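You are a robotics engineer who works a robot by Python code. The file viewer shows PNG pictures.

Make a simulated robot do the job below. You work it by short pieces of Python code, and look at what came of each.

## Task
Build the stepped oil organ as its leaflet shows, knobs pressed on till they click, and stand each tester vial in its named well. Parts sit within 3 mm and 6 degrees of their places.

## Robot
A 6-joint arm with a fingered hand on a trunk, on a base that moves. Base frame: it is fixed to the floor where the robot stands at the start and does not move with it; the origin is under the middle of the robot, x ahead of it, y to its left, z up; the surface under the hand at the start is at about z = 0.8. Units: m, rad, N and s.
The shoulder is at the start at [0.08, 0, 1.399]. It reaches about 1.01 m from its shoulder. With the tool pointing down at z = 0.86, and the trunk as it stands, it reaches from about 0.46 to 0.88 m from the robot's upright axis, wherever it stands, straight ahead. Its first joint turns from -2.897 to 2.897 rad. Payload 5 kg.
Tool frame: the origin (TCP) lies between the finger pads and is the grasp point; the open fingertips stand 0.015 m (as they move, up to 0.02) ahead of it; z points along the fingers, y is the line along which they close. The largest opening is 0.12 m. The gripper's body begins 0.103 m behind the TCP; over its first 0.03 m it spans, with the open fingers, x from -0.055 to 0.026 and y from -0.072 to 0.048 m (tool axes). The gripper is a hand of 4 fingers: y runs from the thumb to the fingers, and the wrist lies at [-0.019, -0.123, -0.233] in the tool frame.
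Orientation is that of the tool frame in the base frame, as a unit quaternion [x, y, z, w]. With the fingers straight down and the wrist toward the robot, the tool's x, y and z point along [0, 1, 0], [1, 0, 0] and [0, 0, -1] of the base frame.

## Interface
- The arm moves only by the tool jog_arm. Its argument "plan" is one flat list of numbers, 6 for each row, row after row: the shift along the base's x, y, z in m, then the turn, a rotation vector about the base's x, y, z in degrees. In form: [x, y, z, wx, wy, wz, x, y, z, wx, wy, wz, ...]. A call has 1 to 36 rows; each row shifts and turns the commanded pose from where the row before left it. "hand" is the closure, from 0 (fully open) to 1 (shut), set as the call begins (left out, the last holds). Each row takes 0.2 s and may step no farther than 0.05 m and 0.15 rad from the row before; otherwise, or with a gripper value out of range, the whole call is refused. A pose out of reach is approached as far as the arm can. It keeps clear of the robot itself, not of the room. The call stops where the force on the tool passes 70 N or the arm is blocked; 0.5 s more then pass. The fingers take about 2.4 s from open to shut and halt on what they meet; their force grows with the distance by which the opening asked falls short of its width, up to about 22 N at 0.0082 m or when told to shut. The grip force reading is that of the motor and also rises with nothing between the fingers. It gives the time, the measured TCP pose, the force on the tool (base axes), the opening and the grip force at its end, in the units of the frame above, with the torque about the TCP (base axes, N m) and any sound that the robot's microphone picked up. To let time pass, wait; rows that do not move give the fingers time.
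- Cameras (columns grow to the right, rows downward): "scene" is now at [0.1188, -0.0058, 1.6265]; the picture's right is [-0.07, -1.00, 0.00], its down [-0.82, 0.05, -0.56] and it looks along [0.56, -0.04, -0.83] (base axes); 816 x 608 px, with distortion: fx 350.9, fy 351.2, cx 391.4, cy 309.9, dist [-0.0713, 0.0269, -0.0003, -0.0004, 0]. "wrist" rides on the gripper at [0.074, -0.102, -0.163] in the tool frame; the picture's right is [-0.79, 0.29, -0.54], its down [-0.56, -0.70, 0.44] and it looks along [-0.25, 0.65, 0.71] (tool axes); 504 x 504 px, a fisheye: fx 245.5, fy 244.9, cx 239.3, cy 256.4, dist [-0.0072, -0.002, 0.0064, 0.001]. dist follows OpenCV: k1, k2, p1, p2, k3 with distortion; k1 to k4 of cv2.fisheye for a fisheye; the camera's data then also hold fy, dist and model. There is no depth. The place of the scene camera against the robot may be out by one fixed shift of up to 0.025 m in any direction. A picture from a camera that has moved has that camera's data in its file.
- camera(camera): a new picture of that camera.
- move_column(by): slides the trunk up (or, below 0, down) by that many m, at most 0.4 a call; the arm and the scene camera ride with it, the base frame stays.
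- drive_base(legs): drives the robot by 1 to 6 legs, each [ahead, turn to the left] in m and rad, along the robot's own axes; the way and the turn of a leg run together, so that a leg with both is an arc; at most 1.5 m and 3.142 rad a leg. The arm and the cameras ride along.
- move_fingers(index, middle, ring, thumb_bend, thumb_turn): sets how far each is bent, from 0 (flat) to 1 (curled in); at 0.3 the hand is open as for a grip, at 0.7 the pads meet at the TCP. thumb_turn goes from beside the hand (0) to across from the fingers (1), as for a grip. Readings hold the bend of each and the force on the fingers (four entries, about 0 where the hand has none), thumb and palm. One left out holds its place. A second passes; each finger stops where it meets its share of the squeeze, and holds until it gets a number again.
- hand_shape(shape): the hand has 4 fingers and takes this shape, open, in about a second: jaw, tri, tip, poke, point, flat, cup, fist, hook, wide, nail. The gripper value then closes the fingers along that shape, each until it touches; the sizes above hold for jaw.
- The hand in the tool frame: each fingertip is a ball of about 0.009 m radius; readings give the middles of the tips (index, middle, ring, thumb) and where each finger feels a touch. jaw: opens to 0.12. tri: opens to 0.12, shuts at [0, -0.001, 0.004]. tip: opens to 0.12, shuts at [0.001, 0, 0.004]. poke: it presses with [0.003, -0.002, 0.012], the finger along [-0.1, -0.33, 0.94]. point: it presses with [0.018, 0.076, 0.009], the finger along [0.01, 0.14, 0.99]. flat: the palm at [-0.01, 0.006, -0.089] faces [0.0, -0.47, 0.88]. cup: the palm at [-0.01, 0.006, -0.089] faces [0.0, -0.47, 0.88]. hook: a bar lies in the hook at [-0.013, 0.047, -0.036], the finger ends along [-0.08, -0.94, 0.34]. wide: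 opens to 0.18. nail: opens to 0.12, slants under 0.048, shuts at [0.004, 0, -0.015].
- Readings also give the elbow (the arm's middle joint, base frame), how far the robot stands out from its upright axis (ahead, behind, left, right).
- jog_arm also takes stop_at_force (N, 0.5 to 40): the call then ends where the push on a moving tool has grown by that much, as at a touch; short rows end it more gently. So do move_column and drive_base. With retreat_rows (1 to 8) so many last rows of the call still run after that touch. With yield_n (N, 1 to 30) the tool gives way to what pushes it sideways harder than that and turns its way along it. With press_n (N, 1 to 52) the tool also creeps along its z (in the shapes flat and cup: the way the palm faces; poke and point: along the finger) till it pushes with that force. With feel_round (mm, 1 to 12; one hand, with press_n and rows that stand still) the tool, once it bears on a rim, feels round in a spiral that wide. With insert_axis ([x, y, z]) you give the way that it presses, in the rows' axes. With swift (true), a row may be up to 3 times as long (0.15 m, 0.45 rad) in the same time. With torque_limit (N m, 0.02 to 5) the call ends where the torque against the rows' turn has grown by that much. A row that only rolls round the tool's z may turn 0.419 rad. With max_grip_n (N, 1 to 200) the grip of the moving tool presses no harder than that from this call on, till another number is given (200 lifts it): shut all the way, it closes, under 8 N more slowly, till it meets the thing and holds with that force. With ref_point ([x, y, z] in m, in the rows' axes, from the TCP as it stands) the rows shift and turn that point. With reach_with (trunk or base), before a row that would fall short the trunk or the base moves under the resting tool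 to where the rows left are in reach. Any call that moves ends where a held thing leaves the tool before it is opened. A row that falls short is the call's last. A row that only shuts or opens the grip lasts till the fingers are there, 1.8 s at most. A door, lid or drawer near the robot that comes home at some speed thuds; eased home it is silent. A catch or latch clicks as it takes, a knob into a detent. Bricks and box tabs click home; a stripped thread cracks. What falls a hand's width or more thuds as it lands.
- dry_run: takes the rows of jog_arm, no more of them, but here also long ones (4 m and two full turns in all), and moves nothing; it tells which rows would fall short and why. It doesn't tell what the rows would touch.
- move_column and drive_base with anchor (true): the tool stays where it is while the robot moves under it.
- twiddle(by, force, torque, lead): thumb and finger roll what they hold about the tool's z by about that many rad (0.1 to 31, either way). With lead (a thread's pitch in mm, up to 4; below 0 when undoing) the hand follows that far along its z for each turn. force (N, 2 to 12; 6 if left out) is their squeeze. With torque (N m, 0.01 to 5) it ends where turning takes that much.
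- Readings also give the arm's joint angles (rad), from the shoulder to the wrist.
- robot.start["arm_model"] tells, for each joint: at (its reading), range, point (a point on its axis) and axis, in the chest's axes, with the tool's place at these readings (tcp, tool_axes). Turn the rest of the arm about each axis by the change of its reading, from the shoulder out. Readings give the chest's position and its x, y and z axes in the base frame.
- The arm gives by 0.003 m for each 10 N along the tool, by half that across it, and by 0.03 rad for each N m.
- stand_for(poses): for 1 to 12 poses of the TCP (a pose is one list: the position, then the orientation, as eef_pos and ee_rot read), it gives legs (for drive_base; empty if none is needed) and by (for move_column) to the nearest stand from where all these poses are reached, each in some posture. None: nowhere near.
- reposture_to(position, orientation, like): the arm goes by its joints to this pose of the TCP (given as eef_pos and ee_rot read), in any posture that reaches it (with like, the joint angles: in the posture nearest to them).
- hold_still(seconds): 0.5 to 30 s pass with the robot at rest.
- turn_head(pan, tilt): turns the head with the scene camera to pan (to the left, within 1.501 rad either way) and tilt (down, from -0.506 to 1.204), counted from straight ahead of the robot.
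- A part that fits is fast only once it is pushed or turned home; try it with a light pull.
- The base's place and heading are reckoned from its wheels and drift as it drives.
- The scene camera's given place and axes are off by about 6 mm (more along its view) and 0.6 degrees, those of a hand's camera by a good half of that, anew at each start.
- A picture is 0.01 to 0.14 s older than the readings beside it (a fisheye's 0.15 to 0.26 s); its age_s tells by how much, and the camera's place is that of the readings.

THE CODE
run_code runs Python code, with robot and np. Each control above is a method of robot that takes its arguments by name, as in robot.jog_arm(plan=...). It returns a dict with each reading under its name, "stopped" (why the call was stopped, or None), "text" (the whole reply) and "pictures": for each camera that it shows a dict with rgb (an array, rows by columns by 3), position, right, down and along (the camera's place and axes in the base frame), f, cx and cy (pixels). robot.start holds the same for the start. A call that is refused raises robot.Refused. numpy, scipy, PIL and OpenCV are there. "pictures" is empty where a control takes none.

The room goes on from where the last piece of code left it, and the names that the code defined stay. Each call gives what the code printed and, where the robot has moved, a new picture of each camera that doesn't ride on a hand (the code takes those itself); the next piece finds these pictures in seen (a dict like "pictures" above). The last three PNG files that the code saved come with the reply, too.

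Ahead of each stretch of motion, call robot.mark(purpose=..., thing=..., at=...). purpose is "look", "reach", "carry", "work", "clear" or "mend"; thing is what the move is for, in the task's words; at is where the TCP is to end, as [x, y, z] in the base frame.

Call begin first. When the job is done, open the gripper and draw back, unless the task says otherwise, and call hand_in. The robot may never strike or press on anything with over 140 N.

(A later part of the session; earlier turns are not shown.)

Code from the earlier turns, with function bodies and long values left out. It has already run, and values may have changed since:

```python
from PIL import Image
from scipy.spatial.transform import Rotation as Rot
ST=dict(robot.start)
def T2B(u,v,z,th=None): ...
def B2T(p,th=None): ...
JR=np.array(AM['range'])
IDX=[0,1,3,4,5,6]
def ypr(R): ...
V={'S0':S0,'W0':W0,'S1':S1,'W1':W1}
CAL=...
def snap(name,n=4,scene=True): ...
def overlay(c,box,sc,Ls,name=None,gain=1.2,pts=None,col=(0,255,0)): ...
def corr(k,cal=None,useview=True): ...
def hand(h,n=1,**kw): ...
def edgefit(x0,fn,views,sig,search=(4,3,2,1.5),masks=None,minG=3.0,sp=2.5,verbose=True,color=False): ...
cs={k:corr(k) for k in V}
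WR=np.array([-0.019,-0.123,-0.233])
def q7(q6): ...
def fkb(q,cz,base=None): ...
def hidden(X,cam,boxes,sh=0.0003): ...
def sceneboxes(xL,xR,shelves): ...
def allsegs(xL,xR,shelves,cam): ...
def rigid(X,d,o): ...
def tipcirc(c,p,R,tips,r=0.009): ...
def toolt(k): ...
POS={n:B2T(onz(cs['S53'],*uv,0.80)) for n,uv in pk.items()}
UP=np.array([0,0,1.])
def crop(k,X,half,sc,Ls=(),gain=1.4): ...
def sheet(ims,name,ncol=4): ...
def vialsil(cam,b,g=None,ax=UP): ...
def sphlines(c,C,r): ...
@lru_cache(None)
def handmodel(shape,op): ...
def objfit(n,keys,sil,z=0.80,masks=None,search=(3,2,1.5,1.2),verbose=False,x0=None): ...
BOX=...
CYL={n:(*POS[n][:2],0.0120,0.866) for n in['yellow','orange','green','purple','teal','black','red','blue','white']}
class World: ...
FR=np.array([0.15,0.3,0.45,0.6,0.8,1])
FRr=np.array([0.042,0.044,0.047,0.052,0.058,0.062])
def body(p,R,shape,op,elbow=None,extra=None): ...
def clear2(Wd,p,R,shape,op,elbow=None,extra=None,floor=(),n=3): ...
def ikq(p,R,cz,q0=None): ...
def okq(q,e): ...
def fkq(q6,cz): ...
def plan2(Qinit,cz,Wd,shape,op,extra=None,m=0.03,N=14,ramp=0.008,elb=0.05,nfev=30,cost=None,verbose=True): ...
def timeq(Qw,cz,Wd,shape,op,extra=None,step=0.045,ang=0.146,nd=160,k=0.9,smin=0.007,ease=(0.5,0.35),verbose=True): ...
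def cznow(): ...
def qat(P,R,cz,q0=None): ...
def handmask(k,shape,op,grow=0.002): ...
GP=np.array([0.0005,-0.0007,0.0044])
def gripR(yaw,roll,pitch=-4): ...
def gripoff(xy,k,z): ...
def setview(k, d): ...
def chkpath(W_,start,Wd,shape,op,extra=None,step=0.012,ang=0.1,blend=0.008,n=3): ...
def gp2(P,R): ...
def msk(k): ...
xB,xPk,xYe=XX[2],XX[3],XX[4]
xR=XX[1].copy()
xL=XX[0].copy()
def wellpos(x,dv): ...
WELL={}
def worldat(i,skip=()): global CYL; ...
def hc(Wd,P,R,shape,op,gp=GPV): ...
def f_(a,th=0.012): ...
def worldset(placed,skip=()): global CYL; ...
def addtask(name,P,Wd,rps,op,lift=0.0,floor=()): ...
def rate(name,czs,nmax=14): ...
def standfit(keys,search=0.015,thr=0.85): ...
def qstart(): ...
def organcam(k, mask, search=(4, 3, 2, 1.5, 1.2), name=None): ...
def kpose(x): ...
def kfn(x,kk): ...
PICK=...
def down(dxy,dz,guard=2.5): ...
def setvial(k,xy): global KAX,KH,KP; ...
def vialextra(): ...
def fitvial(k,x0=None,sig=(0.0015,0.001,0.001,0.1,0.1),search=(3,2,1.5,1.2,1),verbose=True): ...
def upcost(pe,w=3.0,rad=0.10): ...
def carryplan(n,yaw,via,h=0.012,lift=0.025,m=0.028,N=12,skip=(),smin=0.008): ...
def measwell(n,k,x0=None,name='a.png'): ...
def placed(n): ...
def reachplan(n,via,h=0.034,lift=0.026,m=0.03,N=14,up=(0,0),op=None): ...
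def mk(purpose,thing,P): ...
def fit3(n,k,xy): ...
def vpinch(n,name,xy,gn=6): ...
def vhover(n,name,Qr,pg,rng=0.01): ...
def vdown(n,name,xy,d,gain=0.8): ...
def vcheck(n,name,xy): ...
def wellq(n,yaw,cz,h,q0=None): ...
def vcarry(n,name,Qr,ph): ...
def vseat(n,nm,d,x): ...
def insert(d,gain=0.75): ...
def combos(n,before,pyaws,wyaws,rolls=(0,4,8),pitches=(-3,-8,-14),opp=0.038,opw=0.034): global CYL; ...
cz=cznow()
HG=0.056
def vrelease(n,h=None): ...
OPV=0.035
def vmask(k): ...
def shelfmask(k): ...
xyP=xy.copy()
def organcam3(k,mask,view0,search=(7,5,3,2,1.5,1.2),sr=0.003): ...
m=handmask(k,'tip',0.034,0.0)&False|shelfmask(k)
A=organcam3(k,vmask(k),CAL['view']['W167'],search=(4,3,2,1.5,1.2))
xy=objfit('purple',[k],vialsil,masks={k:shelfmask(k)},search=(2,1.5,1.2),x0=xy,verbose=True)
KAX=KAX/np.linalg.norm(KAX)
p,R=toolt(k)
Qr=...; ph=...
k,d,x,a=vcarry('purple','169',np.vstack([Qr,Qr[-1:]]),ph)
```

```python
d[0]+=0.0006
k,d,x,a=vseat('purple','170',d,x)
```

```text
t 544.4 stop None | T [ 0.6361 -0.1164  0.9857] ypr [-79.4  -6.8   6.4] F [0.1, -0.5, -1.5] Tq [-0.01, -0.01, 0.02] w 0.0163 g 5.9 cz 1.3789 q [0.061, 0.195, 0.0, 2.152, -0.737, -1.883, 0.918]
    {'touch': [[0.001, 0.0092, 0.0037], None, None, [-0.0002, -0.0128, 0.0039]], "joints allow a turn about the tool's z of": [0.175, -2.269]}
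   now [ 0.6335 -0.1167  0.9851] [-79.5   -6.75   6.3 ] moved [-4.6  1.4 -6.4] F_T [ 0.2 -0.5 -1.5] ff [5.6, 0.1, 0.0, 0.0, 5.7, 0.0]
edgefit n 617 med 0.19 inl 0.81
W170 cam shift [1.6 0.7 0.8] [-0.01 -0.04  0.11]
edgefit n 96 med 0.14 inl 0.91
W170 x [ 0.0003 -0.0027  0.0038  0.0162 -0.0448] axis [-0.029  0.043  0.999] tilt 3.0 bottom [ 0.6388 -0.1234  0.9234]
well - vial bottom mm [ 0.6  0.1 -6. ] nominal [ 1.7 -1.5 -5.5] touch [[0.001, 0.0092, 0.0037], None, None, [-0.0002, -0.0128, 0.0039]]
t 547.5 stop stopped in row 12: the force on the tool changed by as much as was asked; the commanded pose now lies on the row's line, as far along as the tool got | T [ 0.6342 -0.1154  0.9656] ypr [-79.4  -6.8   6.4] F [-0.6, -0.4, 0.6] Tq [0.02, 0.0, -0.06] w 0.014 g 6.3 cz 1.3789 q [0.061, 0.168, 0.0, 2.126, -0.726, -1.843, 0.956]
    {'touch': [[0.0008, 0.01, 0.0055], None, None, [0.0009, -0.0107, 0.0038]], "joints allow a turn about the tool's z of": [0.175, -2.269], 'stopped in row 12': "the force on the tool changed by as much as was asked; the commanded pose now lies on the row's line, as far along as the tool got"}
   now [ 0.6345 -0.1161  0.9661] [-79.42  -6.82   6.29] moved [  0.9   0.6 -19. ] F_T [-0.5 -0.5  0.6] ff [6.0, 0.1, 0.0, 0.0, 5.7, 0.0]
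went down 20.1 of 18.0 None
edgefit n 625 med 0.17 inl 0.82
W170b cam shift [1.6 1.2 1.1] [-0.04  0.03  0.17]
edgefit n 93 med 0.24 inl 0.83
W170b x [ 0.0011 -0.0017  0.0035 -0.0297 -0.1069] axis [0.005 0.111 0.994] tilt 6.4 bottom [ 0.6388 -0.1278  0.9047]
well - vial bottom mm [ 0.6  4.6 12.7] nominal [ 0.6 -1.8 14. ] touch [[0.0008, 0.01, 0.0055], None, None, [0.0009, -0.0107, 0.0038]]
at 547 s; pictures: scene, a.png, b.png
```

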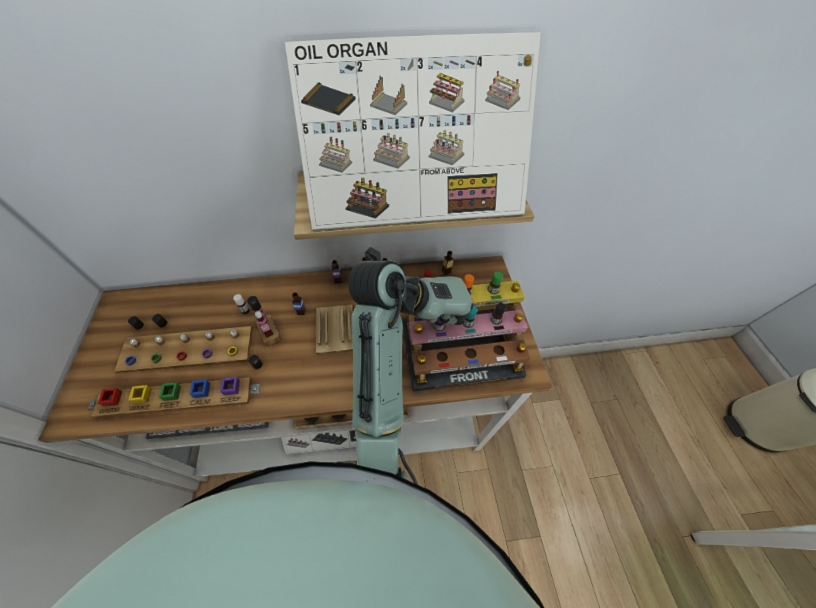

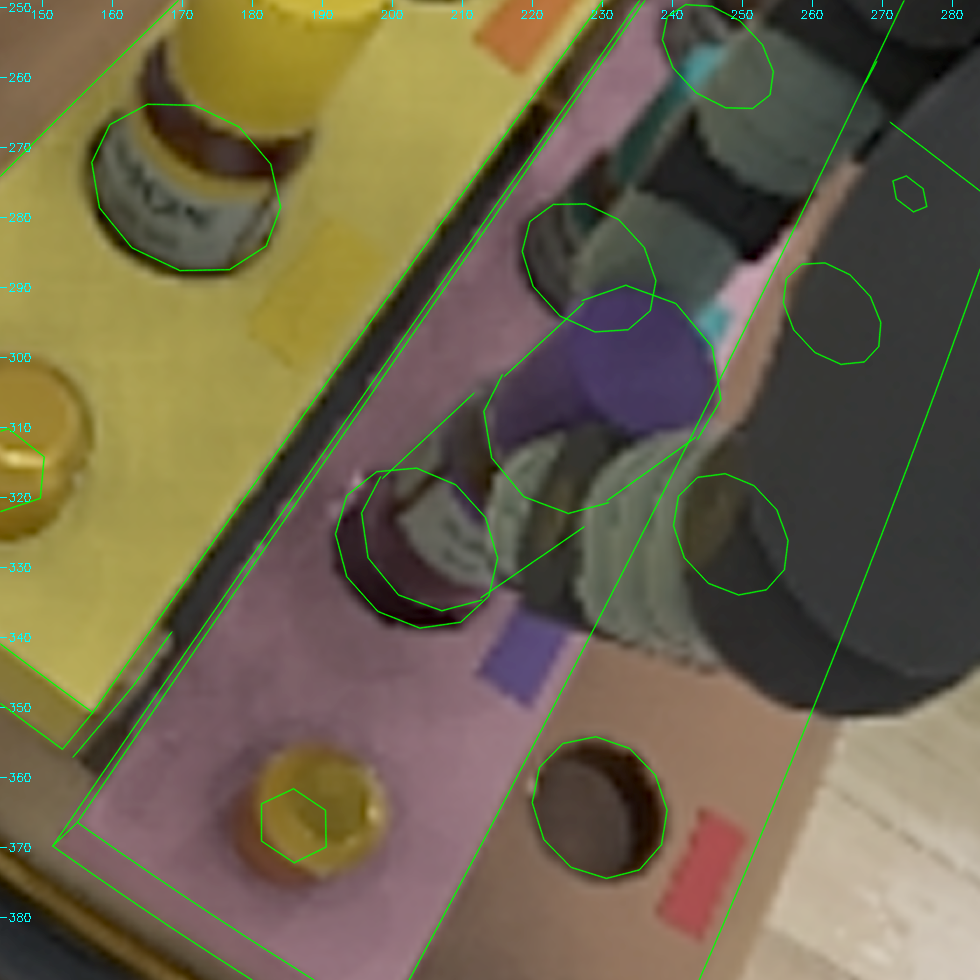

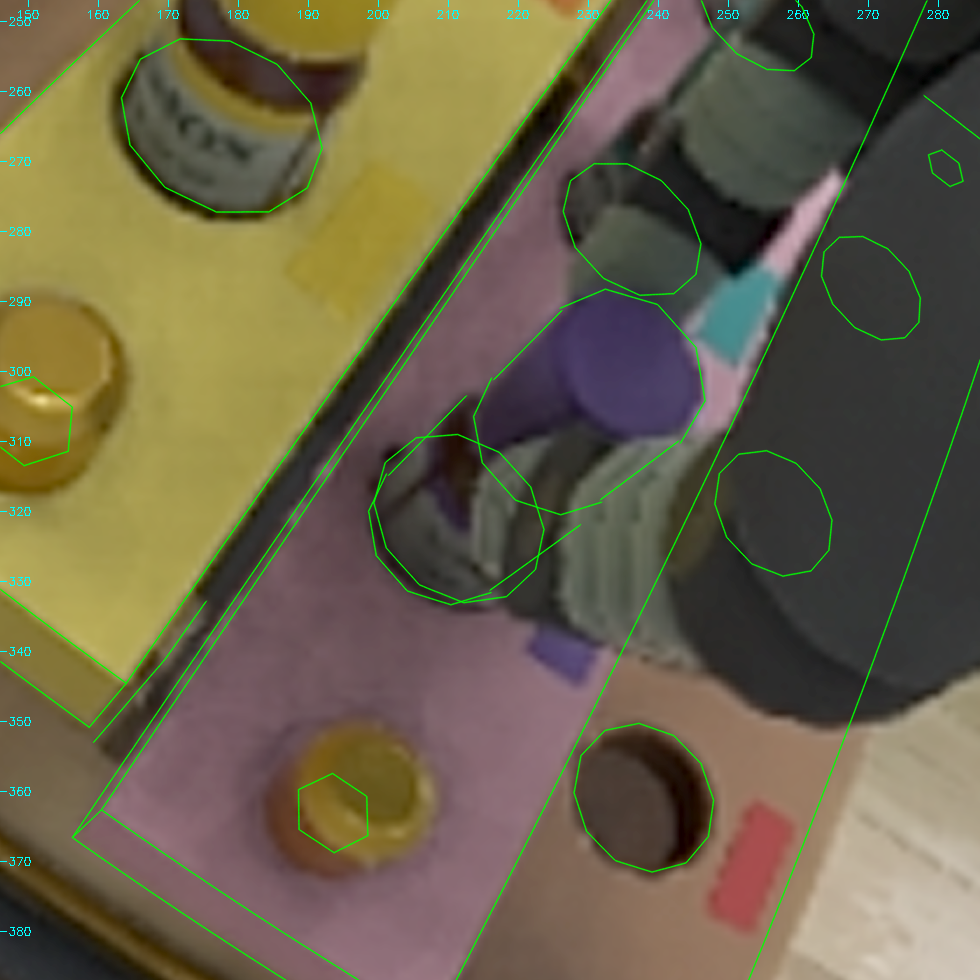

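```python
vrelease('purple')
POS['blue']=np.array([0.8122,-0.205]);POS['red']=np.array([0.8453,-0.1387]);POS['white']=np.array([0.8228,0.380])
for n in ('blue','red','white'): CYL[n]=(POS[n][0],POS[n][1],0.012,0.866)
def combos2(n,before,pyaws,wyaws,rolls,pitches,opp=0.034,opw=0.032,hp=0.028):
    global CYL
    sv=dict(CYL)
    try:
        for o in before:
            w=WELL[o];CYL[o]=(w[0],w[1],0.011,w[2]+0.0535)
        CYL.pop(n,None);Wd=World(())
        Pg=T2B(*POS[n][:2],0.80+HG);Pw=T2B(*(np.array(WELL[n])+[0,0,HG-0.013]))
        for ro in rolls:
            for pi in pitches:
                out=[]
                for P,yaws,op,hs in ((Pg,pyaws,opp,(0,hp)),(Pw,wyaws,opw,(0,0.024))):
                    best=(-1,None,'')
                    for y in yaws:
                        R=gripR(y,ro,pi);mm=1;s=''
                        for h in hs:
                            p=P+[0,0,h]-R@GP;q,e=ikq(p,R,cz)
                            if not okq(q,e) or abs(q[5])>1.97: mm=-1;break
                            m_,s_=clear2(Wd,p,R,'tip',op,fkb(q,cz)[2][3],n=3)
                            if m_<mm: mm,s=m_,s_+' h%d'%(h*1000)
                        if mm>best[0]: best=(mm,y,s)
                    out.append(best)
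                print(n,ro,pi,'| pick',out[0][1],out[0][2],'| put',out[1][1],out[1][2])
    finally:
        CYL.clear();CYL.update(sv)
print('red first');combos2('red',[],(-80,-70,-60,-50,-40),(-100,-90,-80,-70),(0,5,10),(-8,-14,-20))
print('blue after red');combos2('blue',['red'],(-100,-90,-80,-70,-60),(-100,-90,-80,-70,-60),(-5,0,5),(-8,-14,-20))
print('blue after white, red standing');combos2('blue',['white'],(-100,-90,-80,-70,-60),(-100,-90,-80,-70,-60),(-5,0,5),(-8,-14,-20))
```

```text
t 549.2 stop None | T [ 0.6343 -0.1154  0.9653] ypr [-79.5  -6.8   6.3] F [0.1, 0.3, 0.6] Tq [0.02, 0.02, -0.03] w 0.0364 g 0.0 cz 1.3789 q [0.061, 0.168, 0.0, 2.124, -0.726, -1.843, 0.956]
    {'mean force': [0.05, -0.08, 0.38], "joints allow a turn about the tool's z of": [0.175, -2.269]}
   now [ 0.6344 -0.1161  0.9657] [-79.42  -6.81   6.28] ff [0.0, 0.0, 0.0, 0.0, 0.1, 0.0] tips [[0.0001, 0.027, 0.0059], [-0.0111, -0.0042, -0.0577], [-0.0325, -0.008, -0.066], [-0.0006, -0.0284, 0.0039]] bend [0.57, 0.94, 0.95, 0.58, 1.0]
red first
red 0 -8 | pick -40 wshelf -15(50) leaf 5(50) bYel 32(2) h28 | put -80 shP 14(0) pinL1 19(27) chL2 30(27) h0
red 0 -14 | pick -40 wshelf 9(50) yellow 26(48) leaf 29(50) h28 | put -90 pinL1 18(27) shP 19(28) chL2 26(27) h0
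red 0 -20 | pick -50 shY 14(48) pinL3 20(48) chL3 26(47) h0 | put -90 pinL1 16(27) shP 18(28) chL2 24(28) h0
red 5 -8 | pick -40 wshelf -2(50) leaf 17(50) yellow 22(48) h28 | put -90 shP 19(0) pinL1 19(27) chL2 27(27) h0
red 5 -14 | pick -50 wshelf 8(50) leaf 28(50) yellow 30(48) h28 | put -90 pinL1 18(27) shP 19(0) chL2 26(27) h0
red 5 -20 | pick -60 shY 17(48) pinL3 26(48) chL3 27(47) h0 | put -90 pinL1 16(27) shP 19(28) chL2 24(28) h0
red 10 -8 | pick -50 wshelf 1(50) leaf 20(50) yellow 20(48) h28 | put -90 shP 19(0) pinL1 19(27) chL2 27(27) h0
red 10 -14 | pick -50 pinL3 9(49) yellow 9(49) shY 12(47) h0 | put -90 pinL1 18(27) shP 19(0) chL2 26(27) h0
red 10 -20 | pick -70 wshelf 18(50) shY 35(47) leaf 36(50) h28 | put -90 pinL1 16(27) shP 19(27) chL2 25(28) h0
blue after red
blue -5 -8 | pick -60 wshelf -28(50) leaf -10(50) yellow 30(48) h28 | put -70 shP 10(0) red 10(29) teal 24(5) h0
blue -5 -14 | pick -60 wshelf -8(50) leaf 11(50) yellow 20(48) h28 | put -60 shP 7(0) red 12(30) teal 18(5) h0
blue -5 -20 | pick -60 pinL3 9(49) yellow 11(48) shY 11(47) h0 | put -60 shP 9(0) red 9(30) teal 19(4) h0
blue 0 -8 | pick -60 wshelf -17(50) leaf 2(50) yellow 20(48) h28 | put -70 shP 10(0) red 11(29) teal 28(5) h0
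blue 0 -14 | pick -60 yellow -5(49) shY 14(47) pinL3 21(49) h0 | put -70 red 9(30) shP 11(0) teal 27(5) h0
blue 0 -20 | pick -70 wshelf 11(50) yellow 20(47) leaf 28(50) h28 | put -60 shP 9(0) red 12(30) teal 22(4) h0
blue 5 -8 | pick -60 yellow -9(49) orange 16(46) wshelf 17(50) h0 | put -70 shP 10(0) red 13(29) black 30(4) h0
blue 5 -14 | pick -70 wshelf -0(50) yellow 9(48) leaf 20(50) h28 | put -70 red 11(29) shP 11(0) shB 28(27) h0
blue 5 -20 | pick -80 wshelf 11(50) yellow 24(46) leaf 27(50) h28 | put -60 shP 9(0) red 15(30) teal 26(4) h0
blue after white, red standing
blue -5 -8 | pick -60 wshelf -28(50) leaf -10(50) yellow 30(48) h28 | put -80 shP 14(0) white 16(2) teal 29(6) h0
blue -5 -14 | pick -60 wshelf -8(50) leaf 11(50) yellow 20(48) h28 | put -90 shP 17(28) white 17(2) purple 23(32) h0
blue -5 -20 | pick -60 pinL3 9(49) yellow 11(48) shY 11(47) h0 | put -80 shP 16(0) white 22(1) shB 26(27) h0
blue 0 -8 | pick -60 wshelf -17(50) leaf 2(50) yellow 20(48) h28 | put -80 shP 14(0) white 15(2) shB 31(27) h0
blue 0 -14 | pick -60 yellow -5(49) shY 14(47) pinL3 21(49) h0 | put -90 white 17(2) shP 18(28) shB 28(27) h0
blue 0 -20 | pick -70 wshelf 11(50) yellow 20(47) leaf 28(50) h28 | put -90 shP 18(28) white 21(1) shB 26(27) h0
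blue 5 -8 | pick -60 yellow -9(49) orange 16(46) wshelf 17(50) h0 | put -80 shP 14(0) white 15(2) shB 31(27) h0
blue 5 -14 | pick -70 wshelf -0(50) yellow 9(48) leaf 20(50) h28 | put -90 white 17(2) shP 19(0) shB 28(27) h0
blue 5 -20 | pick -80 wshelf 11(50) yellow 24(46) leaf 27(50) h28 | put -90 shP 19(28) white 21(1) shB 26(27) h0
at 549 s; pictures: scene
```

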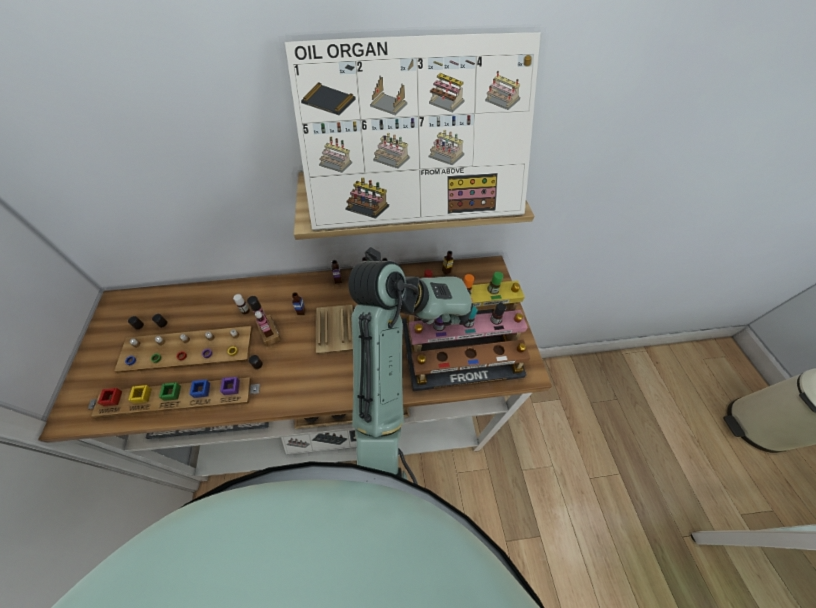

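```python
C_,r_=handmodel('tip',0.034)
for i in range(len(C_)): print(i,C_[i].round(3),round(float(r_[i]),3),end=' ; ')
print();print(WR,FR,FRr);print({b:BOX[b] for b in ('wshelf','leaf','brL','brR','wall','shY','chL3')})
print(JR)
```

```text
0 [0.001 0.026 0.005] 0.009 ; 1 [ 0.002  0.033 -0.004] 0.009 ; 2 [ 0.004  0.041 -0.013] 0.01 ; 3 [ 0.005  0.043 -0.024] 0.01 ; 4 [ 0.007  0.046 -0.036] 0.011 ; 5 [ 0.008  0.043 -0.048] 0.011 ; 6 [ 0.01   0.04  -0.061] 0.011 ; 7 [ 0.011  0.037 -0.073] 0.011 ; 8 [ 0.013  0.034 -0.086] 0.013 ; 9 [-0.012 -0.004 -0.055] 0.009 ; 10 [-0.012  0.002 -0.045] 0.009 ; 11 [-0.012  0.008 -0.035] 0.01 ; 12 [-0.013  0.022 -0.034] 0.01 ; 13 [-0.013  0.035 -0.032] 0.011 ; 14 [-0.014  0.036 -0.046] 0.011 ; 15 [-0.014  0.036 -0.06 ] 0.011 ; 16 [-0.015  0.036 -0.073] 0.011 ; 17 [-0.016  0.037 -0.087] 0.013 ; 18 [-0.033 -0.008 -0.065] 0.009 ; 19 [-0.033 -0.002 -0.055] 0.009 ; 20 [-0.033  0.004 -0.045] 0.01 ; 21 [-0.037  0.018 -0.041] 0.01 ; 22 [-0.04   0.031 -0.037] 0.011 ; 23 [-0.041  0.032 -0.05 ] 0.011 ; 24 [-0.041  0.032 -0.064] 0.011 ; 25 [-0.042  0.032 -0.077] 0.011 ; 26 [-0.043  0.033 -0.09 ] 0.013 ; 27 [ 0.    -0.027  0.003] 0.009 ; 28 [ 0.    -0.033 -0.008] 0.01 ; 29 [ 0.001 -0.039 -0.019] 0.011 ; 30 [ 0.002 -0.043 -0.032] 0.012 ; 31 [ 0.003 -0.047 -0.045] 0.013 ; 32 [ 0.004 -0.042 -0.064] 0.017 ; 33 [ 0.003 -0.035 -0.083] 0.018 ; 34 [ 0.    -0.03  -0.102] 0.018 ; 35 [ 0.01   0.027 -0.095] 0.018 ; 36 [-0.016  0.027 -0.095] 0.018 ; 37 [-0.042  0.027 -0.095] 0.018 ; 38 [ 0.008  0.008 -0.109] 0.018 ; 39 [-0.017  0.008 -0.109] 0.018 ; 40 [-0.041  0.008 -0.109] 0.018 ; 41 [ 0.007 -0.011 -0.123] 0.018 ; 42 [-0.017 -0.011 -0.123] 0.018 ; 43 [-0.041 -0.011 -0.123] 0.018 ; 44 [ 0.005 -0.031 -0.137] 0.018 ; 45 [-0.017 -0.031 -0.137] 0.018 ; 46 [-0.04  -0.031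 -0.137] 0.018 ; 47 [-0.019 -0.06  -0.149] 0.03 ; 48 [-0.019 -0.078 -0.173] 0.033 ; 49 [-0.019 -0.096 -0.197] 0.04 ; 50 [-0.019 -0.123 -0.233] 0.047 ; 51 [ 0.076 -0.111 -0.172] 0.018 ; 52 [ 0.052 -0.101 -0.171] 0.009 ; 53 [ 0.033 -0.093 -0.169] 0.009 ; 54 [ 0.014 -0.086 -0.168] 0.009 ; 55 [ 0.037 -0.116 -0.186] 0.008 ; 
[-0.019 -0.123 -0.233] [0.15 0.3  0.45 0.6  0.8  1.  ] [0.042 0.044 0.047 0.052 0.058 0.062]
{'wshelf': ([0.741, -0.315, 1.121], [0.95, 0.166, 1.137]), 'leaf': ([0.755, -0.3, 1.135], [0.95, 0.14, 1.5]), 'brL': ([0.94, 0.116, 1.025], [0.95, 0.142, 1.12]), 'brR': ([0.94, -0.292, 1.025], [0.95, -0.266, 1.12]), 'wall': ([0.947, -2, 0], [1.5, 2, 3]), 'shY': ([0.668, -0.328, 0.938], [0.719, -0.055, 0.957]), 'chL3': ([0.663, -0.0782, 0], [0.723, -0.0672, 0.9385])}
[[-2.8623  2.8623]
 [-1.1519  2.1642]
 [ 0.      0.    ]
 [ 0.0349  2.5656]
 [-2.8623  2.8623]
 [-2.0071  2.0071]
 [-3.002   3.002 ]]
at 549 s; pictures: none, as the robot has not moved
```

```python
def bestpick(n,skip,hg,pitches,rolls,yaws,op=0.034,show=2):
    Wd=World((n,)+tuple(skip));Pg=T2B(*POS[n][:2],0.80+hg)
    for pi in pitches:
        res=[]
        for ro in rolls:
            for y in yaws:
                R=gripR(y,ro,pi);p=Pg-R@GP
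                m0=clear2(Wd,p,R,'tip',op)[0]
                if m0>0.004: res.append((m0,y,ro))
        res.sort(reverse=True);out=[]
        for m0,y,ro in res[:8]:
            R=gripR(y,ro,pi);p=Pg-R@GP;q,e=ikq(p,R,cz)
            if okq(q,e): m_,s_=clear2(Wd,p,R,'tip',op,fkb(q,cz)[2][3],n=3);out.append((m_,y,ro,s_,q[IDX].round(2)))
        out.sort(key=lambda t:-t[0])
        for o in out[:show]: print(n,'hg',hg,'pitch',pi,'yaw',o[1],'roll',o[2],o[3],o[4])
bestpick('red',(),0.054,(-3,-6,-9,-12,-15),range(-4,13,2),range(-100,-20,5))
bestpick('blue',('red',),0.053,(-6,-9,-12,-15,-18),range(-8,13,2),range(-110,-40,5))
bestpick('blue',(),0.053,(-12,-15,-18),range(-8,13,2),range(-110,-40,5),show=1)
```

```text
red hg 0.054 pitch -3 yaw -55 roll 12 wshelf 7(50) blue 11(22) yellow 11(49) [ 0.19  0.42  1.41 -0.32 -1.18  0.8 ]
red hg 0.054 pitch -3 yaw -40 roll 8 yellow 5(49) wshelf 5(50) blue 19(22) [ 0.24  0.43  1.41 -0.17 -1.15  0.46]
red hg 0.054 pitch -6 yaw -60 roll 12 blue 13(22) wshelf 13(50) yellow 20(49) [ 0.15  0.41  1.41 -0.44 -1.18  0.93]
red hg 0.054 pitch -6 yaw -55 roll 10 wshelf 11(50) blue 14(22) yellow 17(49) [ 0.17  0.41  1.42 -0.4  -1.17  0.82]
red hg 0.054 pitch -9 yaw -55 roll 8 wshelf 16(50) blue 18(22) bYel 22(3) [ 0.14  0.4   1.41 -0.48 -1.15  0.85]
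red hg 0.054 pitch -9 yaw -60 roll 10 blue 16(22) wshelf 17(50) bYel 23(3) [ 0.13  0.4   1.4  -0.52 -1.17  0.96]
red hg 0.054 pitch -12 yaw -50 roll 4 wshelf 23(50) blue 23(22) pinL3 24(49) [ 0.13  0.39  1.42 -0.51 -1.11  0.77]
red hg 0.054 pitch -12 yaw -90 roll 12 wshelf 22(50) blue 25(2) bYel 36(2) [ 0.01  0.56  1.12 -0.84 -1.43  1.58]
red hg 0.054 pitch -15 yaw -85 roll 10 blue 29(2) wshelf 29(50) bYel 34(2) [-0.    0.53  1.14 -0.88 -1.39  1.51]
red hg 0.054 pitch -15 yaw -85 roll 12 blue 28(2) wshelf 31(50) bYel 34(2) [ 0.    0.51  1.18 -0.88 -1.36  1.52]
blue hg 0.053 pitch -6 yaw -85 roll 12 yellow 8(49) wshelf 8(50) shY 9(43) [ 0.18  0.47  1.32 -0.65 -1.36  1.31]
blue hg 0.053 pitch -6 yaw -90 roll 12 wshelf 7(50) shY 10(43) yellow 17(48) [ 0.16  0.5   1.27 -0.69 -1.41  1.4 ]
blue hg 0.053 pitch -9 yaw -90 roll 10 wshelf 13(50) shY 14(40) yellow 25(48) [ 0.14  0.51  1.23 -0.76 -1.41  1.42]
blue hg 0.053 pitch -9 yaw -95 roll 10 wshelf 13(50) shY 15(37) orange 26(40) [ 0.13  0.55  1.16 -0.78 -1.46  1.51]
blue hg 0.053 pitch -12 yaw -105 roll 8 wshelf 19(50) shY 19(37) orange 30(37) [ 0.09  0.67  0.93 -0.86 -1.56  1.71]
blue hg 0.053 pitch -12 yaw -95 roll 8 shY 19(37) wshelf 19(50) orange 30(40) [ 0.11  0.57  1.11 -0.84 -1.47  1.52]
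blue hg 0.053 pitch -15 yaw -90 roll 4 wshelf 25(50) shY 26(40) orange 36(40) [ 0.1   0.57  1.09 -0.89 -1.45  1.45]
blue hg 0.053 pitch -15 yaw -95 roll 4 wshelf 25(50) shY 26(37) orange 37(37) [ 0.09  0.62  1.   -0.9  -1.5   1.54]
blue hg 0.053 pitch -18 yaw -90 roll 0 shY 33(37) wshelf 33(50) table 37(27) [ 0.08  0.62  0.98 -0.95 -1.48  1.48]
blue hg 0.053 pitch -18 yaw -70 roll -8 wshelf 33(50) shY 35(47) table 37(27) [ 0.09  0.52  1.15 -0.92 -1.34  1.11]
blue hg 0.053 pitch -12 yaw -90 roll 8 shY 18(40) wshelf 19(50) red 20(29) [ 0.12  0.53  1.18 -0.82 -1.42  1.44]
blue hg 0.053 pitch -15 yaw -75 roll 0 wshelf 23(50) red 26(30) shY 27(46) [ 0.12  0.49  1.23 -0.83 -1.33  1.17]
blue hg 0.053 pitch -18 yaw -65 roll -8 shY 27(47) pinL3 28(49) red 29(30) [ 0.11  0.48  1.22 -0.88 -1.28  1.03]
at 549 s; pictures: none, as the robot has not moved
```

```python
from scipy.spatial.transform import Slerp
def segclear(Wd,n,pa,Ra,pb,Rb,op,extra=None,ns=6,bonus=0.012,show=False):
    sl=Slerp([0,1],Rot.from_matrix([Ra,Rb]));mins=[]
    for t in np.linspace(0,1,ns):
        R=sl(t).as_matrix();p=pa+(pb-pa)*t;X,r=body(p,R,'tip',op,None,extra);D=Wd.d(X,r).min(1)
        if show:
            q,e=ikq(p,R,cz);print('   t%.1f'%t,B2T(p).round(3),ypr(R).round(0),clear2(Wd,p,R,'tip',op,fkb(q,cz)[2][3],extra,n=4)[1],q[IDX].round(2),'SHORT' if e>1e-3 else '')
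        if n in Wd.names: D[Wd.names.index(n)]+=bonus*(1 if t>0 else 0.3)+(0.004 if t==1 else 0)
        mins.append(D.min())
    return min(mins)
def presearch(n,ypr_,hg,op,skip=(),top=6):
    Wd=World(skip);Rg=gripR(*ypr_);Pg=T2B(*POS[n][:2],0.80+hg);pg=Pg-Rg@GP;res=[]
    yh=T2B(np.cos(np.radians(ypr_[0])),np.sin(np.radians(ypr_[0])),0);xh=np.cross(UP,yh)
    for dp in (0,-4,-8,-12):
        R=gripR(ypr_[0],ypr_[1],ypr_[2]+dp)
        for h in (0.0,0.008,0.016,0.024,0.030):
            for b in (0,0.005,0.01):
                for sx in (-0.03,-0.02,-0.01,0,0.01,0.02,0.03):
                    p=Pg+[0,0,h]-yh*b+xh*sx-R@GP
                    res.append((segclear(Wd,n,p,R,pg,Rg,op,ns=5),dp,h,b,sx))
    res.sort(key=lambda t:-t[0]+abs(t[1])*1e-4)
    for r in res[:top]: print(np.round(r,4))
    return res,Wd,Pg,Rg,yh,xh
HG=0.054;PICK['red']=(-50,4,-12)
res,Wd,Pg,Rg,yh,xh=presearch('red',PICK['red'],HG,0.035,top=10)
```

```text
[ 0.0183 -4.      0.      0.      0.03  ]
[ 0.0183 -4.      0.008   0.      0.03  ]
[ 0.0182 -8.      0.      0.      0.03  ]
[ 0.0182 -8.      0.008   0.      0.03  ]
[ 0.0182 -8.      0.016   0.      0.03  ]
[ 0.0182 -8.      0.024   0.      0.03  ]
[ 0.0177 -4.      0.      0.005   0.03  ]
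[ 0.0177 -4.      0.008   0.005   0.03  ]
[  0.0181 -12.       0.008    0.       0.03  ]
[  0.0181 -12.       0.016    0.       0.03  ]
at 549 s; pictures: none, as the robot has not moved
```

```python
for r in [r for r in res if r[4]<=0.0][:8]: print(np.round(r,4))
for dp,h,b,sx in ((-12,0.030,0.005,0.0),(-8,0.024,0.005,0.0),(-4,0.008,0,-0.03)):
    R=gripR(PICK['red'][0],PICK['red'][1],PICK['red'][2]+dp);p=Pg+[0,0,h]-yh*b+xh*sx-R@GP
    print(dp,h,b,sx);segclear(Wd,'red',p,R,Pg-Rg@GP,Rg,0.035,show=True)
```

```text
[ 0.0165 -4.      0.03    0.005  -0.01  ]
[ 0.0163 -4.      0.024   0.005  -0.01  ]
[ 0.0165 -8.      0.03    0.005  -0.01  ]
[ 0.0158 -8.      0.03    0.005   0.    ]
[ 0.0153 -4.      0.03    0.005   0.    ]
[ 0.0153 -4.      0.03    0.01   -0.01  ]
[ 0.0152 -4.      0.03    0.01    0.    ]
[ 0.0154 -8.      0.024   0.005  -0.01  ]
-12 0.03 0.005 0.0
   t0.0 [ 0.841 -0.135  0.888] [-48. -24.   4.] red 11(27) pinL3 18(48) shY 19(47) yellow 28(46) [ 0.07  0.3   1.52 -0.71 -1.    0.88] 
   t0.2 [ 0.842 -0.135  0.882] [-49. -22.   4.] red 9(27) pinL3 18(48) shY 20(47) yellow 30(46) [ 0.08  0.32  1.51 -0.67 -1.03  0.86] 
   t0.4 [ 0.842 -0.136  0.876] [-49. -19.   4.] red 8(27) pinL3 19(48) shY 21(47) yellow 32(46) [ 0.09  0.33  1.49 -0.63 -1.05  0.83] 
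   t0.6 [ 0.843 -0.137  0.87 ] [-49. -17.   4.] red 5(0) pinL3 21(48) shY 23(47) bYel 30(2) [ 0.11  0.35  1.47 -0.59 -1.07  0.81] 
   t0.8 [ 0.844 -0.138  0.864] [-49. -14.   4.] red 5(0) pinL3 23(48) shY 24(47) bYel 27(2) [ 0.12  0.37  1.44 -0.55 -1.09  0.79] 
   t1.0 [ 0.845 -0.139  0.858] [-49. -12.   4.] red 6(27) wshelf 23(50) blue 23(22) pinL3 24(49) [ 0.13  0.39  1.42 -0.51 -1.11  0.77] 
-8 0.024 0.005 0.0
   t0.0 [ 0.841 -0.135  0.882] [-49. -20.   4.] red 10(27) pinL3 21(48) shY 23(47) yellow 31(46) [ 0.09  0.33  1.51 -0.64 -1.05  0.83] 
   t0.2 [ 0.842 -0.136  0.878] [-49. -18.   4.] red 9(27) pinL3 22(48) shY 24(47) wshelf 32(50) [ 0.1   0.34  1.49 -0.61 -1.06  0.82] 
   t0.4 [ 0.842 -0.136  0.873] [-49. -17.   4.] red 6(0) pinL3 22(48) shY 24(47) wshelf 30(50) [ 0.1   0.35  1.47 -0.59 -1.07  0.81] 
   t0.6 [ 0.843 -0.137  0.868] [-49. -15.   4.] red 4(0) pinL3 23(48) shY 25(47) wshelf 27(50) [ 0.11  0.36  1.46 -0.56 -1.09  0.79] 
   t0.8 [ 0.844 -0.138  0.863] [-49. -14.   4.] red 5(0) pinL3 24(48) wshelf 25(50) shY 25(47) [ 0.12  0.38  1.44 -0.54 -1.1   0.78] 
   t1.0 [ 0.845 -0.139  0.858] [-49. -12.   4.] red 6(27) wshelf 23(50) blue 23(22) pinL3 24(49) [ 0.13  0.39  1.42 -0.51 -1.11  0.77] 
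-4 0.008 0 -0.03
   t0.0 [ 0.821 -0.158  0.866] [-49. -16.   4.] yellow 1(48) pinL3 7(48) shY 8(47) blue 18(0) [ 0.16  0.31  1.52 -0.54 -1.06  0.75] 
   t0.2 [ 0.826 -0.154  0.865] [-49. -15.   4.] yellow 6(48) pinL3 10(48) shY 11(47) red 14(0) [ 0.15  0.33  1.5  -0.53 -1.07  0.75] 
   t0.4 [ 0.831 -0.15   0.863] [-49. -14.   4.] red 11(0) yellow 11(48) pinL3 13(48) shY 14(47) [ 0.15  0.34  1.48 -0.53 -1.08  0.76] 
   t0.6 [ 0.835 -0.147  0.862] [-49. -14.   4.] red 8(0) yellow 16(48) pinL3 17(48) shY 18(47) [ 0.14  0.36  1.46 -0.52 -1.09  0.76] 
   t0.8 [ 0.84  -0.143  0.86 ] [-49. -13.   4.] red 6(0) pinL3 21(49) shY 22(47) yellow 22(48) [ 0.13  0.37  1.44 -0.52 -1.1   0.77] 
   t1.0 [ 0.845 -0.139  0.858] [-49. -12.   4.] red 6(27) wshelf 23(50) blue 23(22) pinL3 24(49) [ 0.13  0.39  1.42 -0.51 -1.11  0.77]
at 549 s; pictures: none, as the robot has not moved
```

```python
ims=[]
for nm in ('150','156','161','166','137','164'):
    ks='S'+nm;kw='W'+nm;cs[ks]=corr(ks);p,R=toolt(kw);q=np.array(V[kw]['st']['joint angles']);el=fkb(q,V[kw]['st']['chest position'][2])[2][3]
    X,r=body(p,R,'tip',0.035,el);sel=[47,48,49,50,51,56,57,58]
    ims.append(crop(ks,X[50],45,6,sphlines(cs[ks],X[sel],r[sel]),gain=1.3))
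sheet(ims,'a.png',3)
```

```text
at 549 s; pictures: a.png
```

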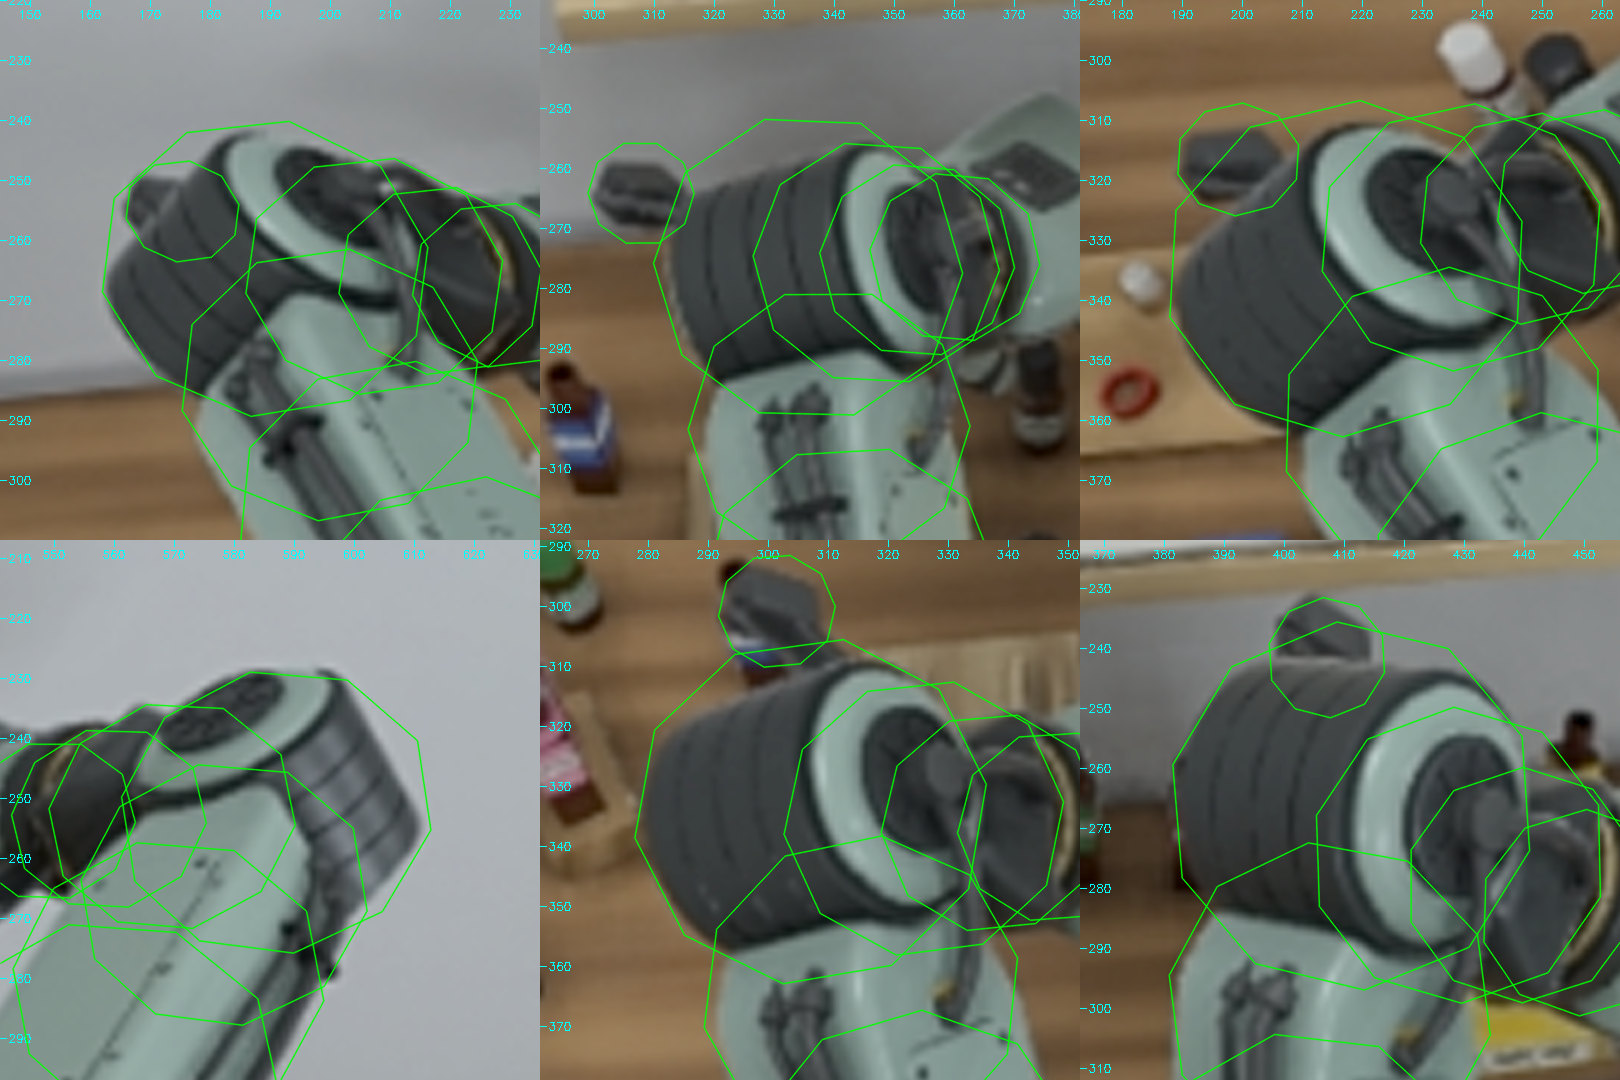

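```python
Wd=World(());Pg=T2B(*POS['red'][:2],0.80+HG)
for ypr_ in ((-65,6,-13),(-70,6,-14),(-80,8,-14),(-75,7,-13)):
    Rg=gripR(*ypr_);yh=T2B(np.cos(np.radians(ypr_[0])),np.sin(np.radians(ypr_[0])),0)
    R=gripR(ypr_[0],ypr_[1],ypr_[2]-10);p=Pg+[0,0,0.028]-yh*0.003-R@GP
    print(ypr_);segclear(Wd,'red',p,R,Pg-Rg@GP,Rg,0.035,show=True,ns=3)
```

```text
(-65, 6, -13)
   t0.0 [ 0.843 -0.135  0.886] [-63. -23.   6.] red 9(27) wshelf 28(50) shY 31(47) bYel 40(1) [ 0.01  0.39  1.39 -0.89 -1.19  1.17] 
   t0.5 [ 0.844 -0.137  0.872] [-63. -18.   6.] red 6(27) wshelf 23(50) bYel 31(2) shY 32(47) [ 0.04  0.41  1.37 -0.79 -1.21  1.13] 
   t1.0 [ 0.844 -0.139  0.858] [-64. -13.   6.] red 5(27) wshelf 20(50) blue 23(22) bYel 25(2) [ 0.06  0.44  1.33 -0.7  -1.22  1.1 ] 
(-70, 6, -14)
   t0.0 [ 0.843 -0.135  0.886] [-68. -24.   5.] red 8(27) wshelf 28(50) shY 37(47) bYel 41(1) [-0.02  0.42  1.33 -0.96 -1.25  1.27] 
   t0.5 [ 0.844 -0.137  0.872] [-68. -19.   6.] red 6(27) wshelf 25(50) bYel 32(2) shY 36(47) [ 0.01  0.44  1.31 -0.86 -1.26  1.24] 
   t1.0 [ 0.844 -0.139  0.858] [-69. -14.   6.] red 5(27) wshelf 22(50) blue 25(22) bYel 27(2) [ 0.04  0.46  1.28 -0.77 -1.27  1.21] 
(-80, 8, -14)
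   t0.0 [ 0.843 -0.135  0.886] [-77. -24.   7.] red 8(27) wshelf 29(50) bYel 43(1) leaf 43(50) [-0.05  0.49  1.21 -1.02 -1.37  1.45] 
   t0.5 [ 0.844 -0.137  0.872] [-77. -19.   8.] red 6(27) wshelf 26(50) bYel 35(2) blue 37(0) [-0.02  0.5   1.2  -0.93 -1.36  1.42] 
   t1.0 [ 0.844 -0.139  0.858] [-78. -14.   8.] red 5(27) wshelf 24(50) blue 28(22) bYel 30(2) [ 0.01  0.52  1.19 -0.84 -1.36  1.4 ] 
(-75, 7, -13)
   t0.0 [ 0.843 -0.135  0.886] [-72. -23.   6.] red 9(27) wshelf 25(50) leaf 40(50) bYel 41(1) [-0.03  0.46  1.27 -0.97 -1.32  1.35] 
   t0.5 [ 0.844 -0.137  0.872] [-73. -18.   7.] red 6(27) wshelf 22(50) bYel 33(2) leaf 36(50) [ 0.    0.47  1.26 -0.88 -1.32  1.32] 
   t1.0 [ 0.844 -0.139  0.858] [-73. -13.   7.] red 5(27) wshelf 20(50) blue 25(22) bYel 28(2) [ 0.03  0.49  1.24 -0.79 -1.32  1.29]
at 549 s; pictures: none, as the robot has not moved
```

```python
def reachplan2(n,via,Ppre,Rpre,lift=0.036,up=(-0.011,-0.002),m=0.03,N=20,op=None):
    op=OPV if op is None else op
    cz=cznow();Wd=World(());q0=qstart();p0,R0_,_=fkq(q0,cz)
    qup=ikq(p0+T2B(up[0],up[1],lift),R0_,cz,q7(q0))[0][IDX];Qs=[qup]
    for P,y in via:
        q,e=ikq(T2B(*P),gripR(*y),cz,q7(Qs[-1]));Qs.append(q[IDX])
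        if e>1e-3: print('via short',e)
    qh=qat(Ppre,Rpre,cz,Qs[-1])
    Qo=plan2(Qs+[qh],cz,Wd,'tip',op,m=m,N=N,nfev=50)
    Qr=timeq(np.vstack([q0,Qo]),cz,Wd,'tip',op,smin=0.008)
    for q in Qr[::2]:
        p,R,el=fkq(q,cz);print('  ',B2T(p).round(3),ypr(R).round(0),clear2(Wd,p,R,'tip',op,el,n=3)[1],q.round(2))
    return Qr
PICK['red']=(-68,6,-13.5);Rg=gripR(*PICK['red']);yh=T2B(np.cos(np.radians(-68)),np.sin(np.radians(-68)),0)
Rpre=gripR(-68,6,-23.5);Ppre=Pg+[0,0,0.029]-yh*0.012
Qr=reachplan2('red',[((0.63,-0.02,1.01),(-68,6,-12)),((0.70,0.04,0.95),(-60,6,-22)),((0.78,0.0,0.91),(-62,6,-26)),((0.82,-0.07,0.895),(-66,6,-26))],Ppre,Rpre)
```

```text
opt 8.0s 0.109
rows 19 len 0.40 purple 5@1%(0) shY 14@0%(0) teal 15@0%(2) red 17@100%(27) pinL2 19@0%(27) wshelf 27@100%(50) q6 -1.92 q4 1.37
   [ 0.64  -0.122  0.966] [-80.  -7.   6.] purple 5(0) shY 14(0) teal 15(2) [ 0.06  0.16  2.13 -0.73 -1.84  0.96]
   [ 0.636 -0.122  0.977] [-80.  -6.   6.] purple 6(0) teal 21(1) shY 22(0) [ 0.07  0.18  2.15 -0.73 -1.88  0.92]
   [ 0.631 -0.122  0.994] [-80.  -6.   6.] purple 17(0) teal 29(0) shY 38(0) [ 0.07  0.2   2.19 -0.74 -1.92  0.88]
   [ 0.639 -0.09   1.015] [-75. -11.   8.] yellow 31(0) purple 35(0) pinL3 51(27) [-0.05  0.18  2.24 -0.83 -1.88  0.88]
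   [ 0.666 -0.042  1.013] [-68. -18.   8.] pinL3 34(0) yellow 39(1) shY 50(27) [-0.2   0.15  2.19 -0.92 -1.78  0.94]
   [ 0.709 -0.017  0.992] [-64. -24.   8.] pinL3 32(0) wshelf 34(35) shY 35(0) [-0.28  0.16  2.03 -1.   -1.63  1.05]
   [ 0.755 -0.023  0.966] [-62. -29.   7.] pinL3 30(22) wshelf 32(51) shY 40(22) [-0.26  0.21  1.83 -1.05 -1.49  1.15]
   [ 0.794 -0.05   0.942] [-63. -29.   7.] shY 29(20) wshelf 41(50) chL3 42(20) [-0.2   0.27  1.66 -1.04 -1.4   1.21]
   [ 0.819 -0.089  0.911] [-64. -27.   6.] wshelf 31(50) shY 41(18) pinL3 41(43) [-0.11  0.33  1.51 -1.01 -1.31  1.24]
   [ 0.837 -0.122  0.89 ] [-65. -24.   5.] red 21(0) wshelf 28(50) shY 35(47) [-0.03  0.39  1.39 -0.95 -1.25  1.24]
at 549 s; pictures: none, as the robot has not moved
```

```python
k,xy,d=vhover('red','171',np.vstack([Qr,Qr[-1:]]),Pg-Rg@GP)
```

```text
t 553.5 stop None | T [ 0.837  -0.1211  0.8883] ypr [-65.  -23.6   5.2] F [0.7, -0.5, -0.3] Tq [-0.02, 0.0, -0.03] w 0.0363 g 0.1 cz 1.3789 q [-0.024, 0.405, 0.0, 1.365, -0.934, -1.246, 1.232]
    {'mean force': [0.17, -0.49, -0.35], "joints allow a turn about the tool's z of": [1.396, -3.491]}
red [ 0.8471 -0.1372] grid [ 0.8478 -0.1372] score 0.36 vis 0.84 was [ 0.8453 -0.1387] tool [ 0.8401 -0.1265  0.889 ]
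offset table mm [  5.7 -10.  -30.8] tool [-1.7 -1.8 32.8] eef z 0.8883
[ 0.8471 -0.1375  0.7998]
at 554 s; pictures: scene, a.png, b.png
```

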